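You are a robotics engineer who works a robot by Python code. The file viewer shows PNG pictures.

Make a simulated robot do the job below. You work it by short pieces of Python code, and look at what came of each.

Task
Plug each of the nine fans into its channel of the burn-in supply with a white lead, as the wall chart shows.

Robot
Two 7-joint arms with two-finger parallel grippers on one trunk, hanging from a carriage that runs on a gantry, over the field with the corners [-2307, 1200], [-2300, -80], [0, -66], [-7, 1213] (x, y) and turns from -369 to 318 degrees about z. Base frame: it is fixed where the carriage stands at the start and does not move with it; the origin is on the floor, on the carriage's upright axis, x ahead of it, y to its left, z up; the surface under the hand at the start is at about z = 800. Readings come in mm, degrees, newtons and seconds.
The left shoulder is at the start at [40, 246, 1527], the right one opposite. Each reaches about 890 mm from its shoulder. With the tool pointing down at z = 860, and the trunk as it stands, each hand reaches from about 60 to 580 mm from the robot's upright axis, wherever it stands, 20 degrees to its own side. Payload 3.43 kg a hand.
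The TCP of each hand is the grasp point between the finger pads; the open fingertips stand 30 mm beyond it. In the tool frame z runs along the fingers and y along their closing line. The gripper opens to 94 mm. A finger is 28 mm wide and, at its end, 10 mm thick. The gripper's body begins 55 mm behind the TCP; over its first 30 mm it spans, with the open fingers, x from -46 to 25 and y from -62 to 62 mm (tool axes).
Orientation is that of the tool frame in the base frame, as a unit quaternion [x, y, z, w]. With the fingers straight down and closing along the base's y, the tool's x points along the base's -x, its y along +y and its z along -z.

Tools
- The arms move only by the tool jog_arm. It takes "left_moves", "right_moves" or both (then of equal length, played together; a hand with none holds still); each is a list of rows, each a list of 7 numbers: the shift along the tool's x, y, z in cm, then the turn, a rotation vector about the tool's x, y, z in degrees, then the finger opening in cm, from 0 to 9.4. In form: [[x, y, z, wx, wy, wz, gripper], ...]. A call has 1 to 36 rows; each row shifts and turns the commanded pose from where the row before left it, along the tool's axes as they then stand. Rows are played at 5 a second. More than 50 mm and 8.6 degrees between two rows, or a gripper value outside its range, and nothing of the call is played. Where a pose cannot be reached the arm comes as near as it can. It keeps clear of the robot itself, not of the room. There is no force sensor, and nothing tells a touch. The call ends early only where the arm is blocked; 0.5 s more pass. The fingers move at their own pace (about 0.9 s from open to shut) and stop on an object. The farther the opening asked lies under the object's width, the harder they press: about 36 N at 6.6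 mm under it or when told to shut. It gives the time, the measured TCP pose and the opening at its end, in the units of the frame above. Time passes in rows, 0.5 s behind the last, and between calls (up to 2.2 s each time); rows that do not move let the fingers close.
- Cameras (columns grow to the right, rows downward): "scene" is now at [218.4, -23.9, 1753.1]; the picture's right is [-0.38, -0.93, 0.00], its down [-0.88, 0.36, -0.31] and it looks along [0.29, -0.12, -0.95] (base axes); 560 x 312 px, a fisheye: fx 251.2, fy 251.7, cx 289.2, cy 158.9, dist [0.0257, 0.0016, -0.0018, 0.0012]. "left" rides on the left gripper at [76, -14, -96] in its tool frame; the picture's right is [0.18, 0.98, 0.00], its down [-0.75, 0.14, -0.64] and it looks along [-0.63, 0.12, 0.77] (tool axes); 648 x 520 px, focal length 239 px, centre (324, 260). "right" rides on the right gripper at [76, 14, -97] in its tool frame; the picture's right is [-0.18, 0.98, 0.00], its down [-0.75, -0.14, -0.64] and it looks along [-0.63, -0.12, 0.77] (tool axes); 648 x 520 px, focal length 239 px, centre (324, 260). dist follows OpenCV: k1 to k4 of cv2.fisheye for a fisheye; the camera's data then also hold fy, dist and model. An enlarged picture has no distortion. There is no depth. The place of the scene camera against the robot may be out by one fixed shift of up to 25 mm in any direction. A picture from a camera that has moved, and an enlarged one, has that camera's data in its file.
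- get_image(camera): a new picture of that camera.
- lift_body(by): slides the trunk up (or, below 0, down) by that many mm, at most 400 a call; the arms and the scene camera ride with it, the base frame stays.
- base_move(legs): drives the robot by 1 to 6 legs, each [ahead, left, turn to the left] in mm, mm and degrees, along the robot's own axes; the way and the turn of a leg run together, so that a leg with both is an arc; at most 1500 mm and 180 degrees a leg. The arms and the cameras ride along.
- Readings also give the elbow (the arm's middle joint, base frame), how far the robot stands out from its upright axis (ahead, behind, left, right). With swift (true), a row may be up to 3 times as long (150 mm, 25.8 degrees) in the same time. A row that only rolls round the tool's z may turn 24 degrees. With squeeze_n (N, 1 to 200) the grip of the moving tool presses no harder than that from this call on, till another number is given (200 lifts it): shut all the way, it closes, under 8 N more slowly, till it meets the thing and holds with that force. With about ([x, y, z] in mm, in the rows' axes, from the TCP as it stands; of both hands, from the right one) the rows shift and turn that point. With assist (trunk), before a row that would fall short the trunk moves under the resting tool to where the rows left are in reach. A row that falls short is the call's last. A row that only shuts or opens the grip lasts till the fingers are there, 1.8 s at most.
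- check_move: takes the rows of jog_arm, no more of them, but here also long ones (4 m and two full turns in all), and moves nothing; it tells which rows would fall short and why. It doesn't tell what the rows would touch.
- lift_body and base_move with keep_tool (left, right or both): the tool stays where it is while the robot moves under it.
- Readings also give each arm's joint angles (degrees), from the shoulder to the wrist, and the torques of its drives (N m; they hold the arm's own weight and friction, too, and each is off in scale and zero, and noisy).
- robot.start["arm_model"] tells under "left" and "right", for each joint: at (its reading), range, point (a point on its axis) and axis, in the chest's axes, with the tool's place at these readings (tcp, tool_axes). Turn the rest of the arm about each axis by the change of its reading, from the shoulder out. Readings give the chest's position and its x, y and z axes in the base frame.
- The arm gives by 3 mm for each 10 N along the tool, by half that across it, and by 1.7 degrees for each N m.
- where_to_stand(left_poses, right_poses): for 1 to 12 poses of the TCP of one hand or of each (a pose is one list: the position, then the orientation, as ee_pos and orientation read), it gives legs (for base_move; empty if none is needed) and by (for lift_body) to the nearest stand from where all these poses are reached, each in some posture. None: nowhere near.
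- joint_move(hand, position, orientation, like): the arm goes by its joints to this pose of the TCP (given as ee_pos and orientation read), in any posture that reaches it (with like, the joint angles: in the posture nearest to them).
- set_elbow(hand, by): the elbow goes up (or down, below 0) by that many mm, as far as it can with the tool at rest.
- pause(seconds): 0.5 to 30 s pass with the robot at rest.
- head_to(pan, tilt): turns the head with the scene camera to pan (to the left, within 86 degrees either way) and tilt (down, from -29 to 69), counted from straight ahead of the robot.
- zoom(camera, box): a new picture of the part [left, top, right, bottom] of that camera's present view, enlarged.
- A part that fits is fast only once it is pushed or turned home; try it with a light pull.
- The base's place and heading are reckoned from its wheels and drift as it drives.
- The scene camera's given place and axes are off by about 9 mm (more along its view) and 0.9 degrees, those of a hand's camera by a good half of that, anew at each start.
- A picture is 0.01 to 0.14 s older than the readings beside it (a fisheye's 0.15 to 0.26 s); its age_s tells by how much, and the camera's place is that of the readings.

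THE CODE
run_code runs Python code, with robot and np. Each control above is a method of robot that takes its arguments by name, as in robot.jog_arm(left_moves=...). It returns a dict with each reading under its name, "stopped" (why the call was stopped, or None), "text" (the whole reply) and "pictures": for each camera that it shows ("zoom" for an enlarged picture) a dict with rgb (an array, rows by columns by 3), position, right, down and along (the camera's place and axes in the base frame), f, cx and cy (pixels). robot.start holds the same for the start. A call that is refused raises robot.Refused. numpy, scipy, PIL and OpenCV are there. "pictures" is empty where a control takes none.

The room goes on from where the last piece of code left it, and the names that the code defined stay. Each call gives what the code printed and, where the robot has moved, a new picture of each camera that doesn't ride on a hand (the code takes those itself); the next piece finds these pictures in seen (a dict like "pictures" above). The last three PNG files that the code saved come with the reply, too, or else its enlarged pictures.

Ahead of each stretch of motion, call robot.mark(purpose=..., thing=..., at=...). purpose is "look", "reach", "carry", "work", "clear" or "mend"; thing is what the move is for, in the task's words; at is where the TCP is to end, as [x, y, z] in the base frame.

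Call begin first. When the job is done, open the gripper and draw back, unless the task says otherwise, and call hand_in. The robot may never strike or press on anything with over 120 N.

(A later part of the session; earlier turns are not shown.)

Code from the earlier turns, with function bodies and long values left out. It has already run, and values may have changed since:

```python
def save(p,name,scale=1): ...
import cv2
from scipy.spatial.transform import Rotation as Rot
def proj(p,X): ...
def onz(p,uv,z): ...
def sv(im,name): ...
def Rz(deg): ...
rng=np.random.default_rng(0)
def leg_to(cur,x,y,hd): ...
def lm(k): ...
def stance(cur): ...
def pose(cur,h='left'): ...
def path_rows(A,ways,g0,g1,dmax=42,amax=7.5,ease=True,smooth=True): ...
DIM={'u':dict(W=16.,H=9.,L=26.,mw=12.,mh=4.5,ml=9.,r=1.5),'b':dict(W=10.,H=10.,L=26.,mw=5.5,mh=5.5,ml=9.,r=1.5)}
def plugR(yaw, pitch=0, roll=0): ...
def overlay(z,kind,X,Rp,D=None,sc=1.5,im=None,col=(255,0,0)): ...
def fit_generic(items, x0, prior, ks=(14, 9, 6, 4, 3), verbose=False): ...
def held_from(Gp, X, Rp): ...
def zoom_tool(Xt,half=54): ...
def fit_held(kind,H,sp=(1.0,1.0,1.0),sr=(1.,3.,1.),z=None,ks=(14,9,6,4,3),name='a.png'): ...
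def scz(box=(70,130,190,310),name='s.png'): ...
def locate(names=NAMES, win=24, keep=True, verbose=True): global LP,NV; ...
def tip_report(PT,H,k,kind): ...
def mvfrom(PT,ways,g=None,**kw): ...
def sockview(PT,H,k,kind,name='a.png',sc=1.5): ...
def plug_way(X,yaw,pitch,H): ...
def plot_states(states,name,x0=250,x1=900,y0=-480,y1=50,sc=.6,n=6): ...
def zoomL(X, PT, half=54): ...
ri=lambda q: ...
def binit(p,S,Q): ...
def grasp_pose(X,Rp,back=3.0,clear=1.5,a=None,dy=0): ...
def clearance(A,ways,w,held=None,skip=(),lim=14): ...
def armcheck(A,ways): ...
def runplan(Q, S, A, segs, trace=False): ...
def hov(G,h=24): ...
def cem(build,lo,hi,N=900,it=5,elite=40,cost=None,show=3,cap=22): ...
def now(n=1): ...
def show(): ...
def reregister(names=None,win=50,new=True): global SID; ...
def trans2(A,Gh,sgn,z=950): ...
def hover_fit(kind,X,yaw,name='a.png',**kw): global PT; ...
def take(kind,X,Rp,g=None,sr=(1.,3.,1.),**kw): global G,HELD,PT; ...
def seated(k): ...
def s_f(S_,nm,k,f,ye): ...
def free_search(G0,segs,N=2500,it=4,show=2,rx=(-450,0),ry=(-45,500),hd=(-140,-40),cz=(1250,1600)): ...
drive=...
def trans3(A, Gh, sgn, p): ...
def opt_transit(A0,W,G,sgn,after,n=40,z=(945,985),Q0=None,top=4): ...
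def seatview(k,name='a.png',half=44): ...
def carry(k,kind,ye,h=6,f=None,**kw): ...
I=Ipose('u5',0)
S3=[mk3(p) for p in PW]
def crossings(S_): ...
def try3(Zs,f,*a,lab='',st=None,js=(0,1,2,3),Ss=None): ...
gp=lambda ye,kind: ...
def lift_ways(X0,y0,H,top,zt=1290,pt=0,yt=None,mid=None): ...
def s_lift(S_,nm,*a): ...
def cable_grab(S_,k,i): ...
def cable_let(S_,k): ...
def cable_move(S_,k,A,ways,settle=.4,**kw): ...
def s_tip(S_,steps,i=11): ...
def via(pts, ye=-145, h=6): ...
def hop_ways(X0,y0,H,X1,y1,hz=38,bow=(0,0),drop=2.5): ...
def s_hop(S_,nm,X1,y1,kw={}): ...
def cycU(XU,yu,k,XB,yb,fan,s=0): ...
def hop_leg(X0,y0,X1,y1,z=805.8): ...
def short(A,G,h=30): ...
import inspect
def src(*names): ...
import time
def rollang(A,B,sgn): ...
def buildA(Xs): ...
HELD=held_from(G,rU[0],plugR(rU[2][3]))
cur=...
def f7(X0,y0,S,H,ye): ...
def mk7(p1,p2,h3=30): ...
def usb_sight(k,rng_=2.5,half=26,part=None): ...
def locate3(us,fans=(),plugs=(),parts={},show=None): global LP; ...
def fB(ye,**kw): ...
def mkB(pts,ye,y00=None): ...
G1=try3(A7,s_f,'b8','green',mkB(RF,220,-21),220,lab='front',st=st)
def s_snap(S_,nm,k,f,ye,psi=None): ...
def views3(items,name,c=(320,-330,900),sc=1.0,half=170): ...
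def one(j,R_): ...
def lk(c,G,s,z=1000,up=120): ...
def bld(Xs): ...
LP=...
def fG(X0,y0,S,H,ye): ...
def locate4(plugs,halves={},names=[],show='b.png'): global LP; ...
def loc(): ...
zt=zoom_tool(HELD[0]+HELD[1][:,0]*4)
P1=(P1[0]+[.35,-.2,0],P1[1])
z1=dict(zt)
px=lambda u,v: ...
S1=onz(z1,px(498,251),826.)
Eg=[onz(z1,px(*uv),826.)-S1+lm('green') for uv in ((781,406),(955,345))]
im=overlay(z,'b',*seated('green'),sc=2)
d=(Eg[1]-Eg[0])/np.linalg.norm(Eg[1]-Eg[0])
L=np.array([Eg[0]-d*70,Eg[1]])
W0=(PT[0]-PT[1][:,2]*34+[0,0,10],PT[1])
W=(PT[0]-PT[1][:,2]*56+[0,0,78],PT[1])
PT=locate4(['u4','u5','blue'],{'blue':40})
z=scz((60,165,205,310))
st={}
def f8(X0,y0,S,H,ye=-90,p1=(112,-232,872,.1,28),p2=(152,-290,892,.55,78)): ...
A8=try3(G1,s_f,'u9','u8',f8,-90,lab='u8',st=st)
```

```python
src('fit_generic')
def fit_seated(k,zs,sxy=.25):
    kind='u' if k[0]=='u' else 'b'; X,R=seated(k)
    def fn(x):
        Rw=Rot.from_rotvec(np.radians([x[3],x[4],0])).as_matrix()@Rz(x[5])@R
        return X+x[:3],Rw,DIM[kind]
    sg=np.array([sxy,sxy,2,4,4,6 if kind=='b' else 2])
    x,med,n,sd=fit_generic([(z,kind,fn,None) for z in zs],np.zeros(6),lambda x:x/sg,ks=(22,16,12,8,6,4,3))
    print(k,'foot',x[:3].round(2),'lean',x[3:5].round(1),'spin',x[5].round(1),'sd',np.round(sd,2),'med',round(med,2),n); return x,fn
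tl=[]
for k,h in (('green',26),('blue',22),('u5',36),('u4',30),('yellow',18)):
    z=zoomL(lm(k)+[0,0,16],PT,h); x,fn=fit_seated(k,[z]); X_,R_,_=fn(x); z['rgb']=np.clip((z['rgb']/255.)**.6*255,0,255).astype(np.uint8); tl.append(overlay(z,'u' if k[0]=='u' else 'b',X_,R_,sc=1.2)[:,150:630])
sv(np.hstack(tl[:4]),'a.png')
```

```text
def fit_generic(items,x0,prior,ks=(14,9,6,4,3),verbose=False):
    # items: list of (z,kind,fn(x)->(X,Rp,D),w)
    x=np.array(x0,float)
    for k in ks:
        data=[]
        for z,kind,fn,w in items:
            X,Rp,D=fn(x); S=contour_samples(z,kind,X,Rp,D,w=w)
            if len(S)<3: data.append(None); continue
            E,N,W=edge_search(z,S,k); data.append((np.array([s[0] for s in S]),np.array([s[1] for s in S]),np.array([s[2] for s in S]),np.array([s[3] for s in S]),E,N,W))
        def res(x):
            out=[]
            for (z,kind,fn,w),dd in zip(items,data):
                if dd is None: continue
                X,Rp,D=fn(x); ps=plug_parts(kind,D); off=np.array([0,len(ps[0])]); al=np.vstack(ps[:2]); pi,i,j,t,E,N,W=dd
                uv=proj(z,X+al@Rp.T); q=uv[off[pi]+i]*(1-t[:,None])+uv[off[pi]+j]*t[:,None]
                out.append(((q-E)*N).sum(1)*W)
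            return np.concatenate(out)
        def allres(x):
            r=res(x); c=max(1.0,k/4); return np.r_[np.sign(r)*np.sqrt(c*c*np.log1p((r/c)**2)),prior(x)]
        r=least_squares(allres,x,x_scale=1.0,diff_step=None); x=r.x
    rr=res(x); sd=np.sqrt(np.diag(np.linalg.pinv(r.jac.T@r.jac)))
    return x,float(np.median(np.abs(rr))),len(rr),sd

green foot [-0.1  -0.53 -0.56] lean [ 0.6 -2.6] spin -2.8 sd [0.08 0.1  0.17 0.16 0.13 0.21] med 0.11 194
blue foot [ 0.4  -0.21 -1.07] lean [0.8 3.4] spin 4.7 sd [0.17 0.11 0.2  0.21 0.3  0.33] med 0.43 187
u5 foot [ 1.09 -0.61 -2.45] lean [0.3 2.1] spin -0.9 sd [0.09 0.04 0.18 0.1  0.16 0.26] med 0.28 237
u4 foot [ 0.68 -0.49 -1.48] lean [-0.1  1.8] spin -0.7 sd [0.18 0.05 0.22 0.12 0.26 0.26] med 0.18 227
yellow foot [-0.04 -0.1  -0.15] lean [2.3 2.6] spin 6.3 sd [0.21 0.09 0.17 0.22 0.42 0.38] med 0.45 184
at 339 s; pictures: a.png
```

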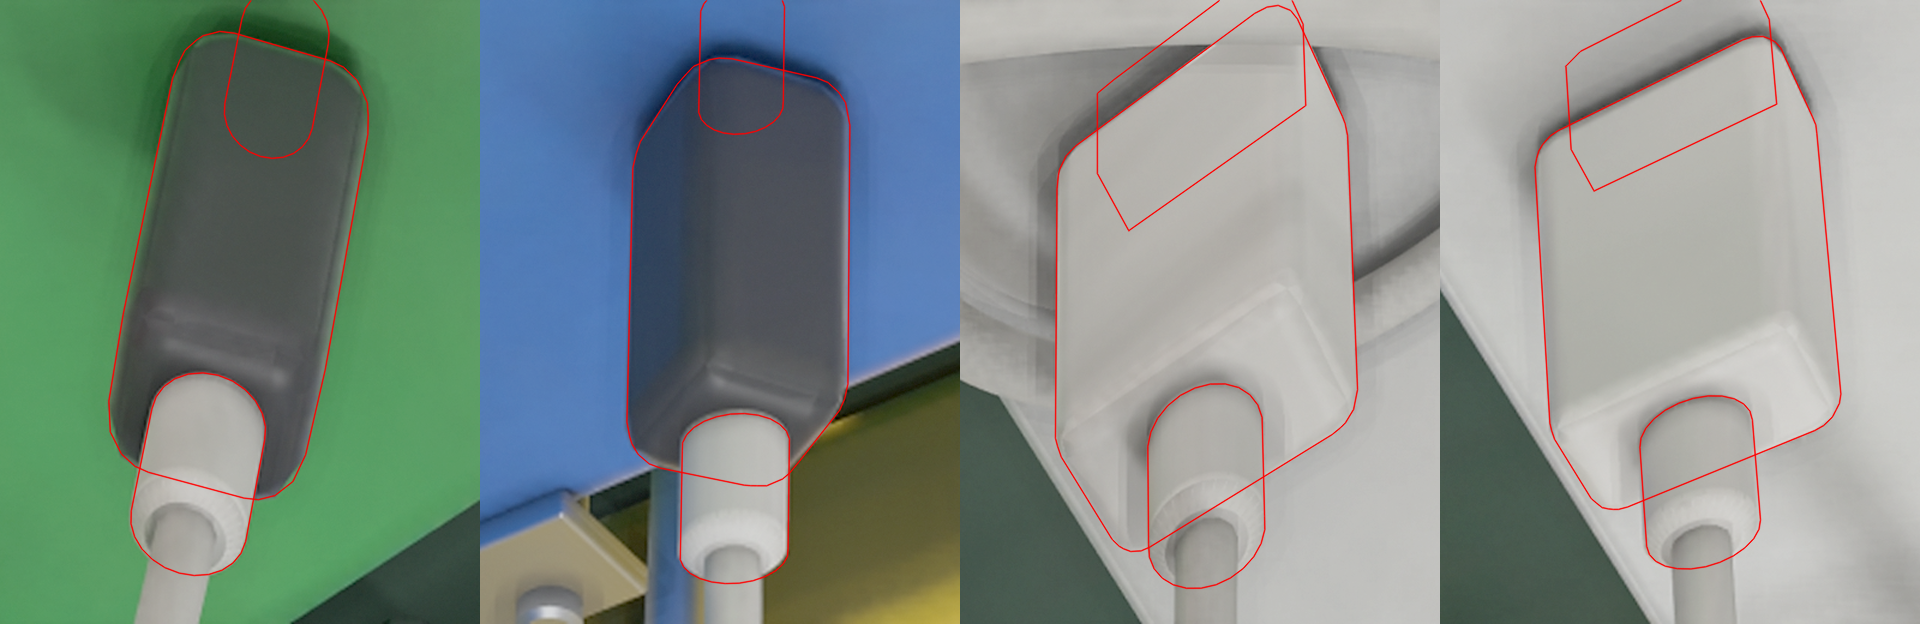

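```python
def legf(X,y,k,f):
    X=np.array([X[0],X[1],805.7]); G=grasp_pose(X,plugR(y),a=57); H=held_from(G,X,plugR(y)); c=f(X,y,lm(k),H)
    return G,c+[(c[-1][0]-[0,0,15],c[-1][1])]
GU,cU=legf((80,-206),-14,'u8',f8)
def fRed(ye):
    def f(X0,y0,S,H,ye_=None):
        X0=np.asarray(X0,float); E=np.r_[S[:2],S[2]+9.36]; Y=lambda t:y0+(ye-y0)*t
        return [plug_way(X0+[0,0,26],Y(.01),3,H),plug_way([35,-245,872],Y(.18),32,H),plug_way([22,-320,895],Y(.6),76,H),plug_way(E+[-2,10,42],Y(.96),90,H),plug_way(E+[0,0,6],ye,90,H)]
    return f
for ye in (-145,215):
    GD,cD=legf((48,-195),-14,'red',fRed(ye)); print(ye,clearance(GD,cD[:-1],11))
    L1=lk(cU,GD,0,z=960,up=85); L1=lk(cU,GD,-1,z=960,up=85)
    print(' D alone'); free_search(GD,[('p',cD)],N=2000,it=4,show=3,rx=(-800,0),ry=(-45,500),hd=(-150,-40))
    print(' C+D'); free_search(GU,[('p',cU),('p',L1),('p',cD)],N=2000,it=4,show=3,rx=(-800,0),ry=(-45,500),hd=(-150,-40))
```

```text
-145 {('finger', 'bench'): (12.4, 0.0)}
 D alone
   [28] [-606, 195, -74, 1356] [50, 15, 104, 43, 38, -80, 23] []
   [27] [-610, 218, -86, 1392] [41, 24, 116, 39, 18, -80, 39] []
   [27] [-605, 197, -84, 1400] [41, 22, 115, 39, 20, -81, 35] []
 C+D
   [21, 18, 17] [-560, 160, -87, 1399] [37, 18, 120, 51, -2, -89, 53] [[38, 13, 124, 60, -21, -93, 67], [16, 37, -12, 61, -23, -42, 64]]
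   [21, 17, 16] [-580, 137, -86, 1401] [36, 22, 120, 46, 4, -89, 48] [[37, 16, 123, 57, -11, -93, 58], [13, 34, -3, 63, -22, -43, 55]]
   [23, 16, 19] [-542, 164, -83, 1401] [40, 13, 117, 54, -5, -88, 56] [[40, 8, 121, 61, -26, -91, 71], [24, 36, -24, 59, -22, -42, 68]]
215 {('finger', 'bench'): (12.7, 0.0)}
 D alone
   [32] [-439, -15, -83, 1472] [-15, 57, -72, 62, 51, 23, -112] []
   [32] [-399, -45, -82, 1505] [-17, 49, -69, 57, 50, 26, -117] []
   [32] [-412, -41, -75, 1483] [0, 56, -90, 63, 51, 20, -113] []
 C+D
   [18, 17, 24] [-51, 348, -150, 1544] [-5, 39, -96, 48, 61, -46, -68] [[8, 38, -118, 53, 57, -61, -57], [3, 41, -23, 46, -14, -47, 125]]
   [18, 17, 23] [-59, 346, -150, 1545] [-6, 38, -96, 47, 61, -45, -68] [[6, 38, -117, 52, 58, -61, -57], [2, 43, -24, 47, -16, -46, 128]]
   [17, 17, 22] [-73, 343, -149, 1544] [-6, 38, -98, 47, 62, -45, -67] [[6, 38, -119, 52, 59, -60, -58], [3, 45, -29, 48, -18, -45, 133]]
at 339 s; pictures: none, as the robot has not moved
```

```python
st={}
Dcw=try3(A8,s_f,'b9','red',fRed(-145),-145,lab='Dcw',st=st)
Dccw=try3(A8,s_f,'b9','red',fRed(215),215,lab='Dccw',st=st)
def f9(X0,y0,S,H,ye=-90,p1=(140,-205,872,.1,28),p2=(100,-280,892,.55,78)):
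    return f8(X0,y0,S,H,ye,p1,p2)
Ecw=try3(Dccw,s_f,'u7','u9',f9,-90,lab='Ecw',st=st)
plot_states({k:list(v.values()) if isinstance(v,dict) else v for k,v in st.items()},'a.png',x0=-100,x1=350,y0=-460,y1=80,sc=.8,n=4)
```

```text
Dcw 0 99 ['u7 [168, -161, 805] y-3 p0 r0', 'b7 [69, -156, 806] y-15 p0 r0'] []
Dcw 1 99 ['u7 [167, -161, 805] y-4 p0 r0', 'b7 [69, -155, 806] y-16 p0 r0'] []
Dcw 2 99 ['u7 [167, -161, 805] y-3 p0 r0', 'b7 [69, -155, 806] y-17 p0 r0'] []
Dcw 3 99 ['u7 [168, -161, 805] y-2 p0 r0', 'b7 [70, -156, 806] y-15 p0 r0'] []
Dccw 0 99 ['u7 [168, -161, 805] y-3 p0 r0', 'b7 [69, -156, 806] y-15 p0 r0'] []
Dccw 1 99 ['u7 [167, -161, 805] y-3 p0 r0', 'b7 [69, -155, 806] y-16 p0 r0'] []
Dccw 2 99 ['u7 [168, -161, 805] y-3 p0 r0', 'b7 [69, -155, 806] y-17 p0 r0'] []
Dccw 3 99 ['u7 [168, -161, 805] y-2 p0 r0', 'b7 [70, -156, 806] y-15 p0 r0'] []
Ecw 0 99 ['b7 [62, -152, 806] y-99 p0 r0'] []
Ecw 1 99 ['b7 [64, -155, 806] y-104 p0 r0'] []
Ecw 2 99 ['b7 [63, -153, 806] y-99 p0 r0'] []
Ecw 3 99 ['b7 [60, -154, 806] y-103 p0 r0'] []
at 339 s; pictures: a.png
```

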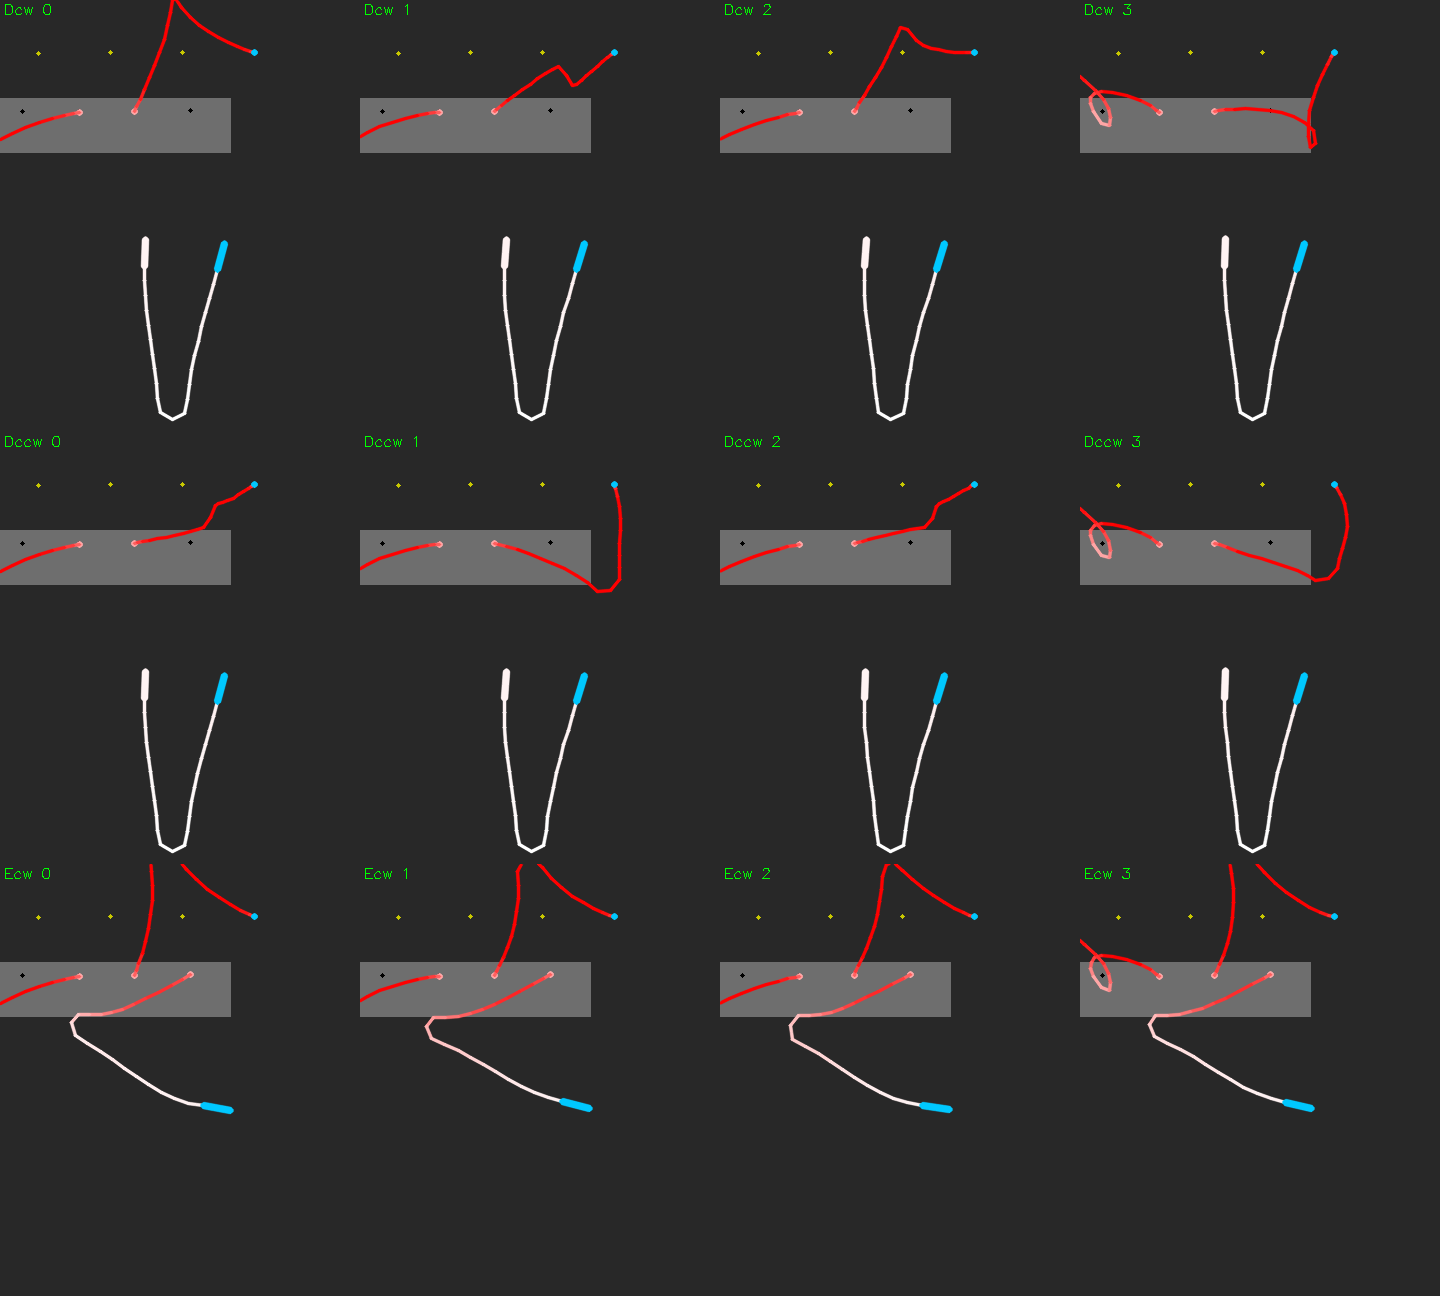

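```python
print(type(S3[0]), [ {k:v for k,v in S_.__dict__.items() if isinstance(v,(int,float,str,tuple))} for S_ in S3])
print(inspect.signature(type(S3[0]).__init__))
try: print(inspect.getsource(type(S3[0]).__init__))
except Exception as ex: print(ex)
for S_ in S3:
    m=S_.m; j=m.body_jntadr[m.body('c7_3').id]; print(m.jnt_stiffness[j:j+3],m.dof_frictionloss[m.jnt_dofadr[j]:m.jnt_dofadr[j]+3],m.body_mass[m.body('c7_3').id],m.body_mass[m.body('u7').id])
print([m.geom(i).name or m.body(m.geom_bodyid[i]).name for i in range(m.ngeom) if not m.body(m.geom_bodyid[i]).name.startswith('c')])
```

```text
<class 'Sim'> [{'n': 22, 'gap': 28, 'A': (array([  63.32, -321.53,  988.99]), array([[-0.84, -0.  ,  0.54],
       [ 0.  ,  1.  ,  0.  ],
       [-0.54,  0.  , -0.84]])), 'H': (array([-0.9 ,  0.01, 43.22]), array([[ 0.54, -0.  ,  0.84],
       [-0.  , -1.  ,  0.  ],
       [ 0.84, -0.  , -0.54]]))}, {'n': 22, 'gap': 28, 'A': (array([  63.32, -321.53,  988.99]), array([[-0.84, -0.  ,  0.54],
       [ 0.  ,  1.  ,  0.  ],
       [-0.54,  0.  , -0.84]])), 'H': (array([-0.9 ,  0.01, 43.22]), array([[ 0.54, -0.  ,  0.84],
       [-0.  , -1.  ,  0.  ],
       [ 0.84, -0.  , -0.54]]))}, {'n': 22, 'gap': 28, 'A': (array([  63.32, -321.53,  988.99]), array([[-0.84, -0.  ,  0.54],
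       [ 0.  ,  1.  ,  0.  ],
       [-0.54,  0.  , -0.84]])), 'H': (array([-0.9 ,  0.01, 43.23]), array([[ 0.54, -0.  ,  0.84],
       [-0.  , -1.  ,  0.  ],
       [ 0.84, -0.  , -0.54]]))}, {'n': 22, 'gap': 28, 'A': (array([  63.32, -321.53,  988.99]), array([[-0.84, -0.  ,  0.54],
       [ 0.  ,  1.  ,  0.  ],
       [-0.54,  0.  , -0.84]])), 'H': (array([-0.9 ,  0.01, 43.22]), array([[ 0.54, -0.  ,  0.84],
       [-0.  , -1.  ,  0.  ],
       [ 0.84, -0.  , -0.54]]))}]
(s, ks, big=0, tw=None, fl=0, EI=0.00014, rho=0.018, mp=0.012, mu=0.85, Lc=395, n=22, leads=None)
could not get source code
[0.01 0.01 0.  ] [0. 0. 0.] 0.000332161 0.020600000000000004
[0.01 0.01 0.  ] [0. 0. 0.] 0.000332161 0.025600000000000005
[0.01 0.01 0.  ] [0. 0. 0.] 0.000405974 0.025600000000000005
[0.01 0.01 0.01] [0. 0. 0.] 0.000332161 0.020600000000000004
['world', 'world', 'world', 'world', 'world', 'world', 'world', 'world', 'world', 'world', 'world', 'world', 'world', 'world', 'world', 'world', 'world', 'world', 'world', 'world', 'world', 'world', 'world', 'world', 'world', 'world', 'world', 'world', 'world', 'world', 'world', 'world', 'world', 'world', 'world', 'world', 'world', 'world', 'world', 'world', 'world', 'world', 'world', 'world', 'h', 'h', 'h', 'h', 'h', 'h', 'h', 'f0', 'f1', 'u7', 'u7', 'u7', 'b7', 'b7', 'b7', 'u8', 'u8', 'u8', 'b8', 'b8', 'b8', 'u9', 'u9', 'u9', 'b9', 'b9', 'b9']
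at 339 s; pictures: none, as the robot has not moved
```

```python
def fUccw(p1,p2,p3):
    def f(X0,y0,S,H,ye=270):
        X0=np.asarray(X0,float); E=np.r_[S[:2],S[2]+8.92]; Y=lambda t:y0+(ye-y0)*t
        return [plug_way(X0+[0,0,26],Y(.01),3,H)]+[plug_way(p[:3],Y(p[3]),p[4],H) for p in (p1,p2,p3)]+[plug_way(E+[-4,1,30],Y(.98),90,H),plug_way(E+[0,0,6],ye,90,H)]
    return f
fC=fUccw((90,-215,875,.13,32),(125,-245,915,.45,75),(160,-295,920,.8,88))
fE=fUccw((155,-185,875,.13,32),(130,-235,915,.45,75),(108,-292,920,.8,88))
st={}
Cc=try3(G1,s_f,'u9','u8',fC,270,lab='Cccw',st=st)
Dc=try3(Cc,s_f,'b9','red',fRed(215),215,lab='Cccw Dccw',st=st)
Ec=try3(Dc,s_f,'u7','u9',fE,270,lab='Cccw Dccw Eccw',st=st)
Ec2=try3(Dccw,s_f,'u7','u9',fE,270,lab='Ccw Dccw Eccw',st=st)
plot_states({k:list(v.values()) if isinstance(v,dict) else v for k,v in st.items()},'a.png',x0=-130,x1=350,y0=-460,y1=80,sc=.7,n=4)
```

```text
Cccw 0 49.6 ['u7 [167, -161, 805] y-4 p0 r0', 'b7 [69, -155, 806] y-13 p0 r0', 'b9 [46, -187, 806] y-129 p12 r0'] []
Cccw 1 99 ['u7 [167, -161, 805] y-4 p0 r0', 'b7 [69, -155, 806] y-14 p0 r0', 'b9 [44, -201, 806] y-175 p0 r179'] []
Cccw 2 99 ['u7 [167, -161, 805] y-4 p0 r0', 'b7 [69, -155, 806] y-15 p0 r0', 'b9 [36, -203, 806] y-176 p0 r179'] []
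Cccw 3 125.1 ['u7 [168, -161, 805] y-3 p0 r0', 'b7 [69, -155, 806] y-13 p0 r0', 'b9 [30, -205, 806] y-167 p0 r89'] []
Cccw Dccw 0 85.9 ['u7 [168, -161, 805] y-1 p0 r0', 'b7 [69, -155, 806] y-14 p0 r0'] []
Cccw Dccw 1 231.0 ['u7 [249, -134, 805] y29 p0 r0', 'b7 [224, -148, 806] y32 p0 r0', 'u8 [142, -189, 805] y-6 p0 r0', 'b8 [124, -219, 806] y-10 p0 r0', 'u9 [79, -203, 805] y-11 p0 r0', 'b9 [44, -191, 806] y-14 p0 r0'] ['7.2>8.6', '7.5<8.14', '7.19>8.16', '7.21>8.5', '7.13>9.12', '7.15<9.10']
Cccw Dccw 2 228.3 ['u7 [249, -134, 805] y30 p0 r0', 'b7 [224, -148, 806] y34 p0 r0', 'u8 [124, -223, 808] y-27 p0 r89', 'b8 [110, -222, 806] y-28 p0 r0', 'u9 [79, -203, 805] y-11 p0 r0', 'b9 [44, -191, 806] y-14 p0 r0'] ['7.2>8.8', '7.4<8.14', '7.21>8.16', '7.22>8.6', '7.13>9.12', '7.15<9.10']
Cccw Dccw 3 99 ['u7 [168, -161, 805] y0 p0 r0', 'b7 [69, -155, 806] y-14 p0 r0'] []
Cccw Dccw Eccw 0 88.4 ['b7 [55, -158, 806] y166 p0 r89'] ['7.3>9.6', '7.6>9.18']
Cccw Dccw Eccw 1 128.8 ['b7 [222, -145, 806] y86 p0 r0', 'u8 [143, -191, 805] y7 p0 r0', 'b8 [128, -220, 806] y0 p0 r0', 'u9 [78, -206, 805] y-5 p6 r0', 'b9 [43, -191, 806] y-16 p0 r0'] ['7.11>8.13', '7.13<8.13', '7.19>8.1', '7.19>8.20', '7.15>9.23', '7.17<9.1', '8.4>9.4', '8.5>9.20', '8.16>9.21', '8.18>9.3']
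Cccw Dccw Eccw 2 130.2 ['b7 [205, -149, 806] y94 p2 r0', 'u8 [125, -225, 808] y2 p0 r89', 'b8 [111, -223, 806] y2 p0 r0', 'u9 [80, -207, 805] y1 p8 r0', 'b9 [43, -191, 806] y-17 p0 r0'] ['7.11>8.13', '7.13<8.13', '7.19>8.3', '7.19>8.21', '7.16>9.23', '7.18<9.1', '8.5>9.3', '8.6>9.21', '8.18>9.21', '8.19>9.3']
Cccw Dccw Eccw 3 53.9 ['b7 [58, -159, 806] y177 p0 r89'] []
Ccw Dccw Eccw 0 81.7 ['b7 [56, -156, 806] y166 p0 r89'] []
Ccw Dccw Eccw 1 77.4 ['b7 [57, -159, 806] y171 p0 r89'] []
Ccw Dccw Eccw 2 94.2 ['b7 [64, -167, 806] y160 p0 r179'] []
Ccw Dccw Eccw 3 53.9 ['b7 [58, -159, 806] y177 p0 r89'] []
at 339 s; pictures: a.png
```

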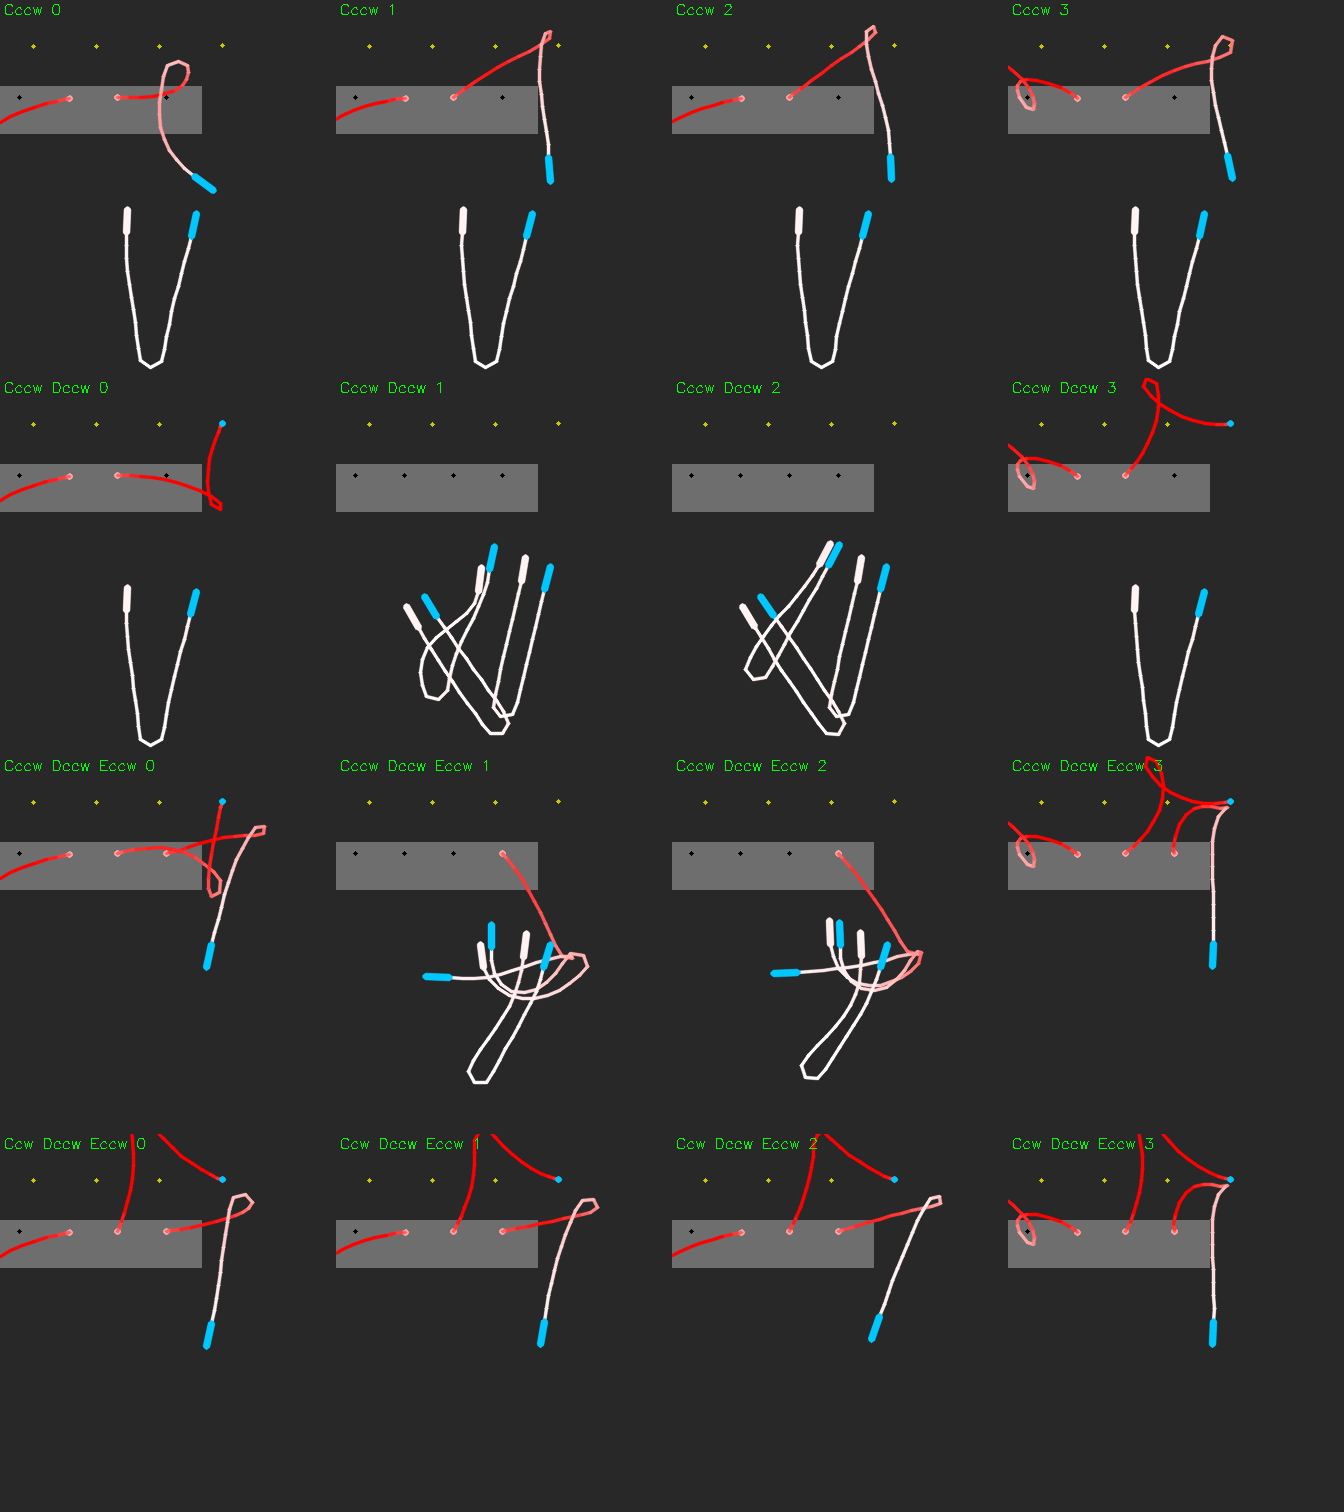

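```python
def fPur(ye,pts):
    def f(X0,y0,S,H,ye_=None):
        X0=np.asarray(X0,float); E=np.r_[S[:2],S[2]+9.36]; Y=lambda t:y0+(ye-y0)*t
        return [plug_way(X0+[0,0,26],Y(.01),3,H)]+[plug_way(p[:3],Y(p[3]),p[4],H) for p in pts]+[plug_way(E+[-2,4,80],Y(.98),90,H),plug_way(E+[0,0,36],ye,90,H),plug_way(E+[0,0,6],ye,90,H)]
    return f
PP=[(95,-185,885,.13,32),(140,-255,945,.45,75),(195,-345,955,.82,88)]
st={}
Fa=try3(Dccw,s_f,'b7','purple',fPur(220,PP),220,lab='Fccw first',st=st)
Fb=try3(Dccw,s_f,'b7','purple',fPur(-140,PP),-140,lab='Fcw first',st=st)
plot_states({k:list(v.values()) if isinstance(v,dict) else v for k,v in st.items()},'a.png',x0=-100,x1=380,y0=-460,y1=40,sc=.8,n=4)
GE,cE=legf((166,-162),-5,'u9',f9)
GD,cD=legf((48,-195),-14,'red',fRed(220))
for ps in (-100,-88):
    GF,cF=legf((62,-153),ps,'purple',fPur(-140,PP))
    print(ps,'F'); free_search(GF,[('p',cF)],N=2000,it=4,show=2,rx=(-500,0),ry=(-45,600),hd=(-180,-60))
    print(ps,'E+F'); free_search(GE,[('p',cE),('p',lk(cE,GF,0,z=970,up=85)),('p',cF)],N=2000,it=4,show=3,rx=(-500,0),ry=(-45,600),hd=(-180,-60))
```

```text
Fccw first 0 99 ['u7 [171, -165, 805] y153 p0 r0'] ['7.17>9.5']
Fccw first 1 99 ['u7 [168, -168, 805] y159 p0 r0'] ['7.17>9.4']
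Fccw first 2 99 ['u7 [166, -165, 805] y150 p0 r0'] ['7.17>9.5']
Fccw first 3 99 ['u7 [181, -167, 805] y157 p0 r0'] ['7.17>9.4']
Fcw first 0 99 ['u7 [177, -168, 808] y-136 p0 r-90'] ['7.15>8.3']
Fcw first 1 99 ['u7 [177, -168, 808] y-140 p0 r-89'] ['7.15>8.3']
Fcw first 2 99 ['u7 [177, -168, 808] y-138 p0 r-90'] ['7.15>8.3']
Fcw first 3 99 ['u7 [175, -168, 808] y-147 p0 r-89'] ['7.16>8.2']
-100 F
   [19] [-1, 458, -149, 1250] [147, 85, 120, 81, 61, 38, -100] []
   [19] [0, 491, -150, 1250] [149, 88, 120, 73, 62, 42, -94] []
-100 E+F
   [4, 10, 1] [-125, 237, -112, 1489] [14, 44, -123, 69, 77, -43, -93] [[28, 50, -111, 53, 23, 52, -138], [67, 39, -142, 64, -28, -26, -168]]
   [1, 8, 2] [-131, 220, -104, 1451] [23, 47, -128, 81, 77, -39, -103] [[42, 53, -118, 65, 10, 48, -145], [74, 34, -144, 70, -33, -27, -169]]
   [3, 10, 0] [-142, 216, -108, 1484] [15, 44, -125, 70, 78, -40, -95] [[31, 51, -114, 55, 21, 51, -141], [69, 38, -144, 67, -28, -28, -169]]
-88 F
   [19] [-88, 491, -141, 1250] [145, 88, 127, 74, 59, 40, -94] []
   [18] [-177, 464, -136, 1254] [147, 93, 125, 65, 63, 49, -92] []
-88 E+F
   [4, 3, 4] [-54, 394, -146, 1466] [21, -8, 143, 74, -65, -31, 135] [[21, 15, 135, 52, -26, -105, 51], [-14, 41, 18, 55, -14, -48, 96]]
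   [7, 2, 3] [-51, 434, -148, 1449] [21, -6, 140, 77, -61, -32, 138] [[19, 21, 137, 46, -34, -104, 61], [-10, 45, 18, 47, -18, -45, 98]]
   [4, 2, 3] [-62, 408, -145, 1457] [22, -7, 143, 75, -65, -34, 136] [[20, 17, 135, 50, -30, -105, 55], [-12, 43, 17, 53, -17, -47, 97]]
at 339 s; pictures: a.png
```

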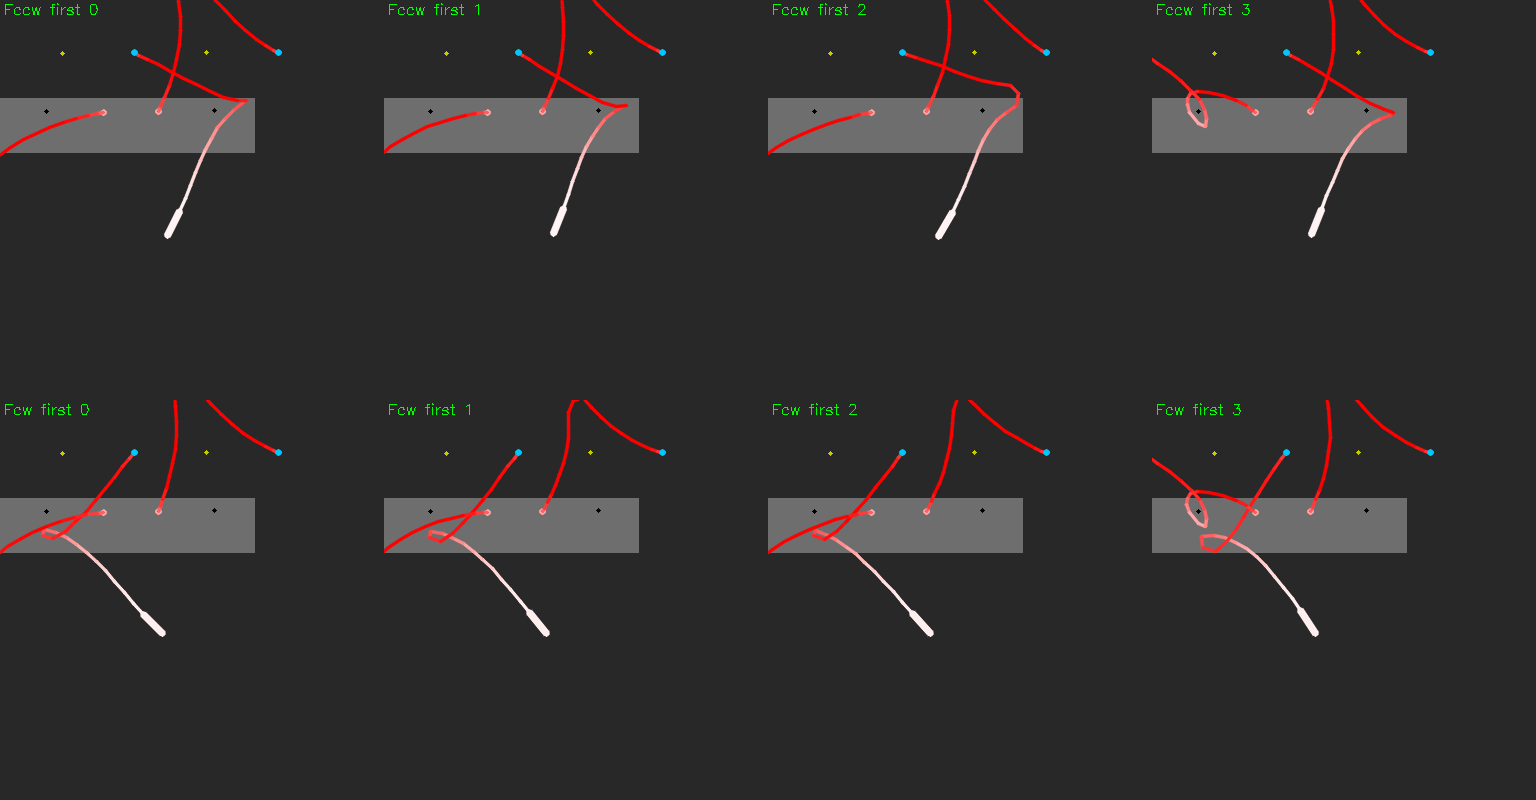

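```python
t0=time.time()
L1=lk(cU,GD,-1,z=960,up=85); L2=lk(cD,GE,1,z=970,up=100)
print(rollang(cD[-1],GE,0))
print('C+D+E'); S_,Q_,m_=free_search(GU,[('p',cU),('p',L1),('p',cD),('p',L2),('p',cE)],N=2500,it=4,show=3,rx=(-700,0),ry=(-45,600),hd=(-170,-50))
print('D+E'); S_,Q_,m_=free_search(GD,[('p',cD),('p',L2),('p',cE)],N=2500,it=4,show=3,rx=(-700,0),ry=(-45,600),hd=(-170,-50))
def local_search(G0,segs,S0,Q0,sig=(40,60,8,40),N=400,it=5,show=2,lo=(-900,-50,-200,1250),hi=(-4,700,0,1600),q4=True):
    S=np.array(S0,float)[None].repeat(30,0); Q=np.array(Q0,float)[None].repeat(30,0); o=np.arange(30)
    for k in range(it):
        i=o[rng.integers(0,len(o),N)]; f=.75**k; S=np.vstack([S[o],np.clip(S[i]+rng.normal(size=(N,4))*sig*f,lo,hi)]); Q=np.vstack([Q[o],Q[i]+rng.normal(size=(N,7))*14*f])
        Q,ok=binit(G0,S,Q); S,Q=S[ok],Q[ok]; m,Qe,tr=runplan(Q,S,G0,segs,True)
        if q4: m=np.minimum(m,Qe[:,3]-22)
        sc=m+.1*np.minimum(np.array([t[0] for t in tr]),30).mean(0); o=np.argsort(-sc)[:30]
    for i in o[:show]: print('  ',[int(t[0][i]) for t in tr],ri(S[i]),ri(Q[i]),[ri(t[1][i]) for t in tr])
    return S[o],Q[o],m[o]
GF,cF=legf((62,-153),-100,'purple',fPur(-140,PP))
print('F cw'); local_search(GF,[('p',cF)],(0,123,-137,1474),[13,63,-119,95,51,15,-143])
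GF,cF2=legf((62,-153),-100,'purple',fPur(220,PP))
print('F ccw'); local_search(GF,[('p',cF2)],(-125,237,-112,1489),[28,50,-111,53,23,52,-138]); print(time.time()-t0)
```

```text
(np.float64(-146.66074798416088), np.float64(38.761409672985074))
C+D+E
   [15, 16, 18, 19, 14] [-355, 265, -105, 1449] [13, 61, -105, 63, 56, -8, -87] [[26, 57, -128, 67, 63, -20, -84], [38, 48, -71, 59, -29, -41, 133], [12, 59, -117, 54, 65, -17, -72], [65, 35, -127, 41, -57, -8, -144]]
   [12, 12, 26, 32, 12] [-381, 75, -74, 1464] [16, 56, -92, 68, 36, 14, -115] [[29, 53, -118, 71, 50, 3, -107], [26, 31, -59, 72, -8, -54, 89], [20, 56, -108, 57, 52, 10, -95], [70, 16, -134, 57, -58, -20, -141]]
   [12, 12, 26, 29, 13] [-396, 37, -73, 1460] [15, 58, -94, 68, 39, 16, -114] [[27, 55, -119, 71, 52, 6, -108], [26, 36, -65, 78, -10, -54, 95], [18, 57, -108, 55, 55, 12, -94], [70, 21, -133, 66, -58, -26, -141]]
D+E
   [15, 14, 14] [-321, 341, -124, 1475] [9, 54, -119, 53, 66, -31, -68] [[-6, 51, -114, 37, 64, -33, -50], [51, 42, -124, 25, -51, 6, -142]]
   [19, 15, 14] [-289, 339, -120, 1460] [19, 57, -123, 65, 65, -31, -77] [[4, 58, -115, 54, 66, -31, -65], [56, 38, -121, 28, -57, 0, -144]]
   [19, 17, 14] [-233, 236, -103, 1490] [23, 45, -122, 68, 62, -27, -96] [[13, 50, -115, 62, 65, -24, -87], [61, 18, -131, 36, -61, -5, -132]]
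F cw
   [16] [-11, 174, -140, 1509] [4, 48, -113, 59, 60, 23, -122] [[46, 61, -124, 85, -32, -46, -151]]
   [16] [-4, 169, -142, 1518] [0, 46, -109, 56, 60, 23, -122] [[42, 60, -121, 84, -31, -46, -150]]
F ccw
   [30] [-4, 168, -119, 1552] [17, 39, -107, 50, 30, 38, -136] [[13, 41, -58, 67, -10, -58, 133]]
   [30] [-4, 146, -117, 1537] [20, 42, -111, 59, 29, 33, -139] [[14, 43, -61, 74, -12, -62, 136]]
26.178648233413696
at 339 s; pictures: none, as the robot has not moved
```

```python
a1,b1=trans2(PT,hov(GU),1,z=1000)
def bld(Xs):
    Q,S=now(len(Xs))
    m,Q,tr=runplan(Q,S,PT,[('p',a1),('b',Xs[:,:4]),('p',b1+[GU]),('p',cU),('p',L1),('p',cD),('p',L2),('p',cE)],True)
    return np.minimum.reduce([m,Q[:,3]-26,tr[3][1][:,3]-26,tr[5][1][:,3]-26]),Q,tr
S0=np.array(stance(cur)); z0=S0[3]
m,Q,tr=bld(S0[None]); print([int(t[0][0]) for t in tr],[ri(t[1][0]) for t in tr])
x_,q_=cem(bld,[-500,-45,-130,z0-.1],[-150,400,-60,z0+.1],N=300,it=5,show=3); print([ri(q) for q in q_])
```

```text
[31, 31, 30, 8, 6, 3, 15, 4] [[38, 85, -94, 113, 12, -27, -17], [38, 85, -94, 113, 12, -27, -17], [23, 55, -111, 84, 54, -12, -112], [69, 26, -124, 61, -65, -23, -137], [35, 48, -134, 84, 64, -24, -108], [24, 29, -55, 76, -6, -67, 95], [28, 56, -131, 78, 68, -20, -99], [75, 12, -142, 63, -63, -9, -119]]
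[-396, 92, -82, 1441] [31, 31, 32, 14, 14, 16, 21, 14] end [73, 29, -133, 67, -59, -23, -138]
[-382, 140, -86, 1441] [31, 32, 33, 14, 14, 16, 22, 14] end [72, 27, -133, 60, -59, -18, -139]
[-390, 95, -82, 1441] [31, 31, 33, 14, 14, 16, 22, 14] end [73, 27, -133, 66, -59, -22, -138]
[[38, 85, -94, 113, 12, -27, -17], [39, 89, -93, 98, 8, -5, -18], [21, 61, -109, 71, 51, 6, -103], [69, 37, -125, 61, -55, -24, -153], [31, 58, -129, 74, 60, -4, -101], [37, 44, -75, 79, -23, -52, 120], [19, 60, -118, 59, 62, 1, -87], [73, 29, -133, 67, -59, -23, -138]]
at 339 s; pictures: none, as the robot has not moved
```

```python
C_=np.array([[x,y,h,z0] for x,y,h in ((-385,149,-88),(-400,149,-88),(-370,149,-88),(-385,170,-88),(-385,135,-86))])
m,Q,tr=bld(C_)
for i in range(len(C_)): print(ri(C_[i]),[int(t[0][i]) for t in tr],ri(tr[3][1][i]),ri(tr[5][1][i]),ri(Q[i]))
print(clearance(PT,[(PT[0]+[-140,5,0],PT[1])],20,lim=30))
```

```text
[-385, 149, -88, 1441] [31, 32, 31, 15, 14, 15, 21, 14] [69, 36, -126, 53, -54, -18, -152] [38, 44, -73, 72, -26, -49, 124] [72, 29, -132, 59, -58, -17, -139]
[-400, 149, -88, 1441] [31, 32, 31, 16, 13, 15, 21, 12] [69, 36, -128, 52, -53, -17, -153] [39, 45, -75, 72, -26, -47, 125] [72, 30, -134, 59, -57, -16, -140]
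[-370, 149, -88, 1441] [31, 31, 32, 14, 14, 16, 21, 13] [69, 35, -125, 55, -56, -20, -151] [36, 42, -71, 73, -26, -52, 122] [71, 28, -131, 60, -60, -18, -138]
[-385, 170, -88, 1441] [31, 32, 34, 16, 13, 15, 24, 10] [69, 31, -130, 46, -53, -12, -152] [39, 41, -71, 68, -26, -48, 121] [72, 25, -136, 53, -57, -12, -140]
[-385, 135, -86, 1441] [31, 32, 32, 14, 14, 16, 22, 14] [69, 35, -127, 55, -55, -20, -152] [37, 43, -73, 74, -25, -51, 122] [72, 28, -132, 61, -59, -18, -139]
{}
at 339 s; pictures: none, as the robot has not moved
```

```python
robot.mark(purpose='reach',thing='flat plug of the white lead for channel 8',at=GU[0].round(1).tolist())
drive(-385,148,-88.2,keep=None) if False else None
r=cur['robot x, y, heading']; s=stance(cur)
cur=robot.base_move(legs=[leg_to(cur,r[0]+(-385-s[0]),r[1]+(148-s[1]),r[2])]); show()
PT=pose(cur)
p=opt_transit(PT,None,GU,1,[cU,L1],n=50,z=(975,1000),top=3)
ws=trans3(PT,hov(GU),1,p); cl=clearance(PT,ws,26); print([ri(w[0]) for w in ws],cl,armcheck(PT,ws),len(path_rows(PT,ws,0,0)[0]))
```

```text
t 340.2 None tcp [233.2, -348.0, 989.2] q [46, 71, -72, 79, -36, -28, 123] st [-385.1  147.4  -88.1 1440.7] right [-610.2, -79.0, 944.4] elbow [176.1, 17.5, 1349.2]
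[  0.3   0.6   0.    0.  990.  980. ] [32, 14, 15] [[20, 61, -108, 70, 52, 2, -100], [68, 37, -125, 54, -55, -20, -153], [31, 58, -129, 73, 60, -8, -97]]
[  0.39   1.02   6.45   1.29 988.05 968.  ] [31, 14, 14] [[21, 61, -109, 70, 52, 2, -99], [68, 36, -126, 54, -55, -19, -152], [32, 57, -129, 73, 61, -9, -97]]
[  1.08   1.15 -17.52  15.24 999.43 953.37] [31, 14, 14] [[21, 61, -109, 70, 52, 2, -99], [68, 36, -125, 54, -55, -19, -152], [32, 57, -129, 73, 61, -9, -97]]
[[183, -286, 990], [132, -224, 980], [99, -184, 892], [89, -171, 854]] {} margin 33 step 4 end [22, 66, -108, 77, 51, 1, -102] 31
at 340 s; pictures: scene
```

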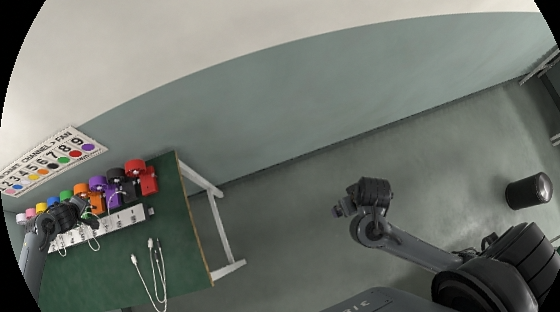

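```python
if mvfrom(PT,ws,g=2.6):
    reregister(['u8','u9','purple','red'])
    rU=hover_fit('u',[80,-206,805.6],-14)
```

```text
t 346.9 stop None read [87.1, -171.6, 854.3] grip 25.2 q [22, 66, -108, 78, 51, 1, -103] chest 1439.6
['u8', 'u9', 'red'] ST [ 673.09 -316.37    0.35] res [ 0.1  0.   0.1  0.  -0.2 -0.1]
['u8', 'u9', 'red'] ST [ 673.08 -316.25    0.36] res [ 0.1  0.1  0.1  0.  -0.2 -0.1]
seen ['u8', 'u9', 'red'] view corr [-0.07  0.26 -0.36  0.01 -0.04 -0.01] max res 0.2
u plug [  81.17 -203.13  805.25  -16.51    0.11   -0.08] table 799.73 med 0.01 n 171
at 347 s; pictures: scene, a.png, l0.png
```

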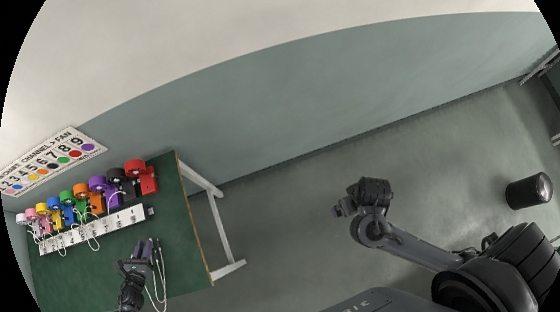

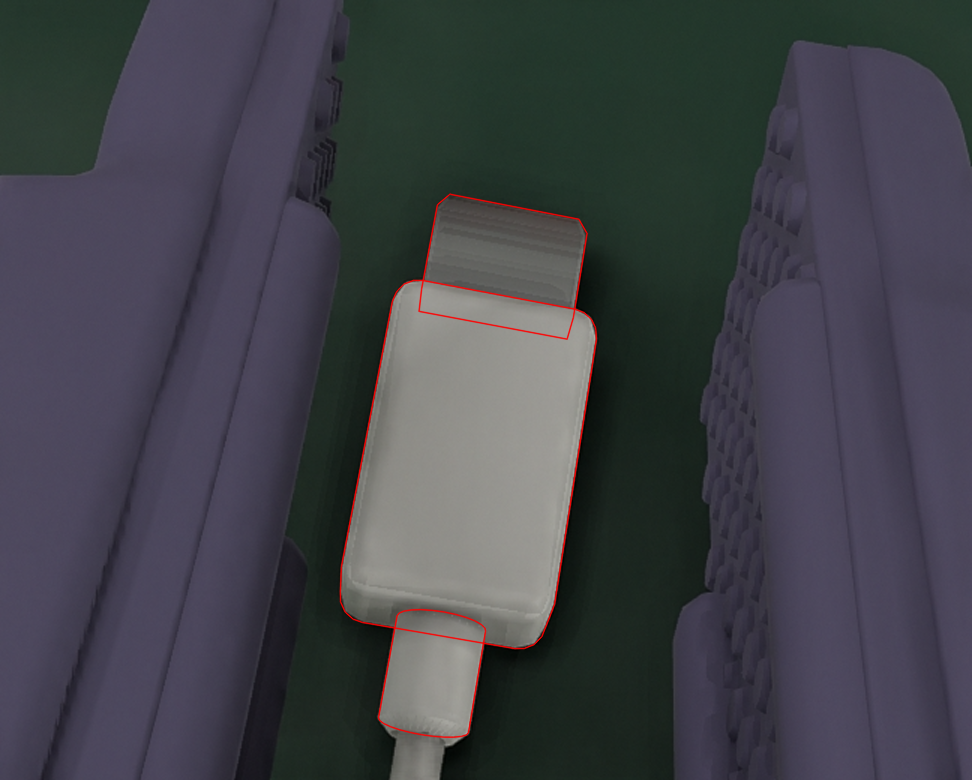

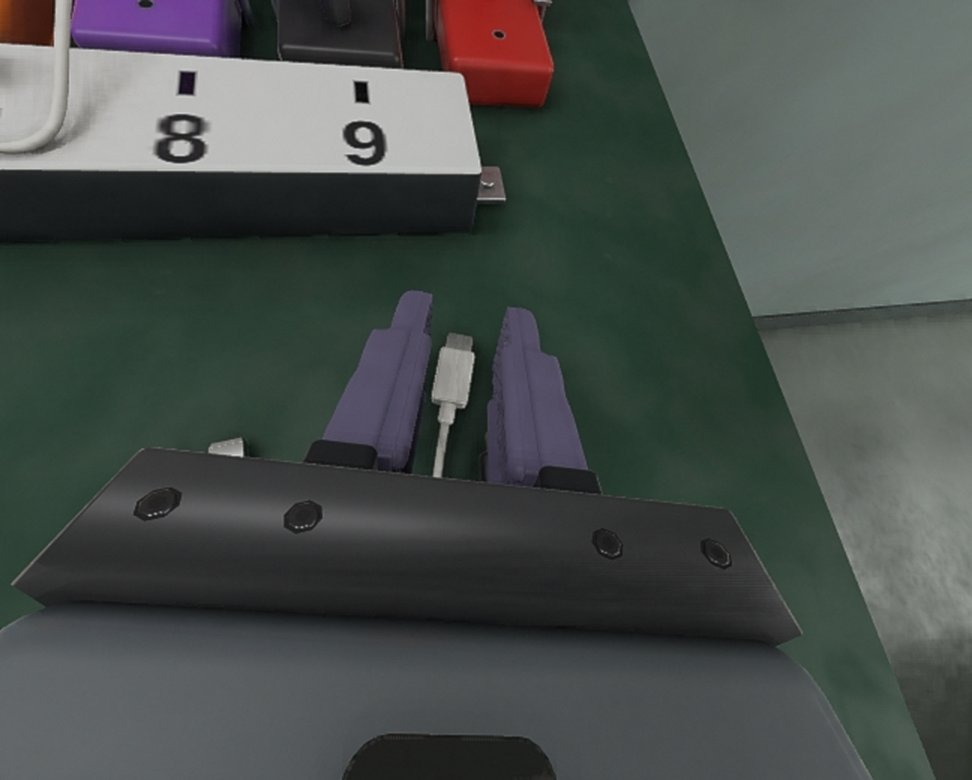

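```python
take('u',rU[0],plugR(rU[2][3]))
PT=locate(['u8','u9','red'],keep=False)
c=carry('u8','u',-90,f=f8)
cl=clearance(PT,c,cur['left_grip_width'],held=HELD)
if 14<cur['left_grip_width']<15.6 and all(v[0]>5 for v in cl.values()):
    robot.mark(purpose='carry',thing='flat plug of a white lead to channel 8',at=c[-1][0].round(1).tolist())
    if mvfrom(PT,c):
        PT=locate3(['u9','u8'],['purple'],show='b.png'); H2=fit_held('u',HELD,sp=(.5,.5,.5),sr=(1,1.5,1),ks=(6,4,3),name=None); tip_report(PT,HELD,'u8','u'); tip_report(PT,H2,'u8','u'); sockview(PT,HELD,'u8','u'); save(LP,'l0.png',1.5); z=scz((80,180,200,305))
```

```text
t 347.9 stop None read [91.0, -167.0, 831.0] grip 25.2 q [20, 62, -107, 70, 52, 5, -100] chest 1439.6
t 348.9 grip 14.8 None
held shift(d,w,u) [0.69 0.05 0.09] turn [-0.59  0.76 -0.36] sd [0.11 0.03 0.18 0.65 0.26 0.31] med 0.02 n 86 X [-0.66 -0.01 43.88] tilt 57.8
seen ['u9'] view corr [-1.59 -0.05 -0.62 -0.02  0.04  0.04] max res 0.1
y0 -16.9 {('finger', 'bench'): (11.7, 0.0), ('plug', 'bench'): (9.8, 0.0), ('plug', 'strip'): (5.9, 0.98)}
margin 14 step 8 end [70, 40, -122, 60, -57, -22, -153]
every row is in reach
t 353.1 stop None read [159.2, -317.7, 890.9] grip 14.8 q [71, 40, -124, 59, -56, -21, -153] chest 1438.2
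u9 0.55 [-1.06 -0.77]; u8 0.71 [-1.03 -0.79]; used ['purple', 'u9', 'u8'] view corr [ 0.5   0.4   1.11  0.   -0.03 -0.04] max res 0.2
held shift(d,w,u) [ 0.43  0.08 -0.66] turn [-1.42  1.5  -0.49] sd [0.22 0.03 0.36 0.63 0.31 0.31] med 0.08 n 88 X [-0.99 -0.08 44.59] tilt 59.2
tip - socket [1.   0.88 4.52] axis [-0.2  0.2] yaw of width -0.0
tip - socket [1.89 0.88 4.09] axis [1.3 0.7] yaw of width 1.4
at 353 s; pictures: scene, a.png, l0.png, s.png
```

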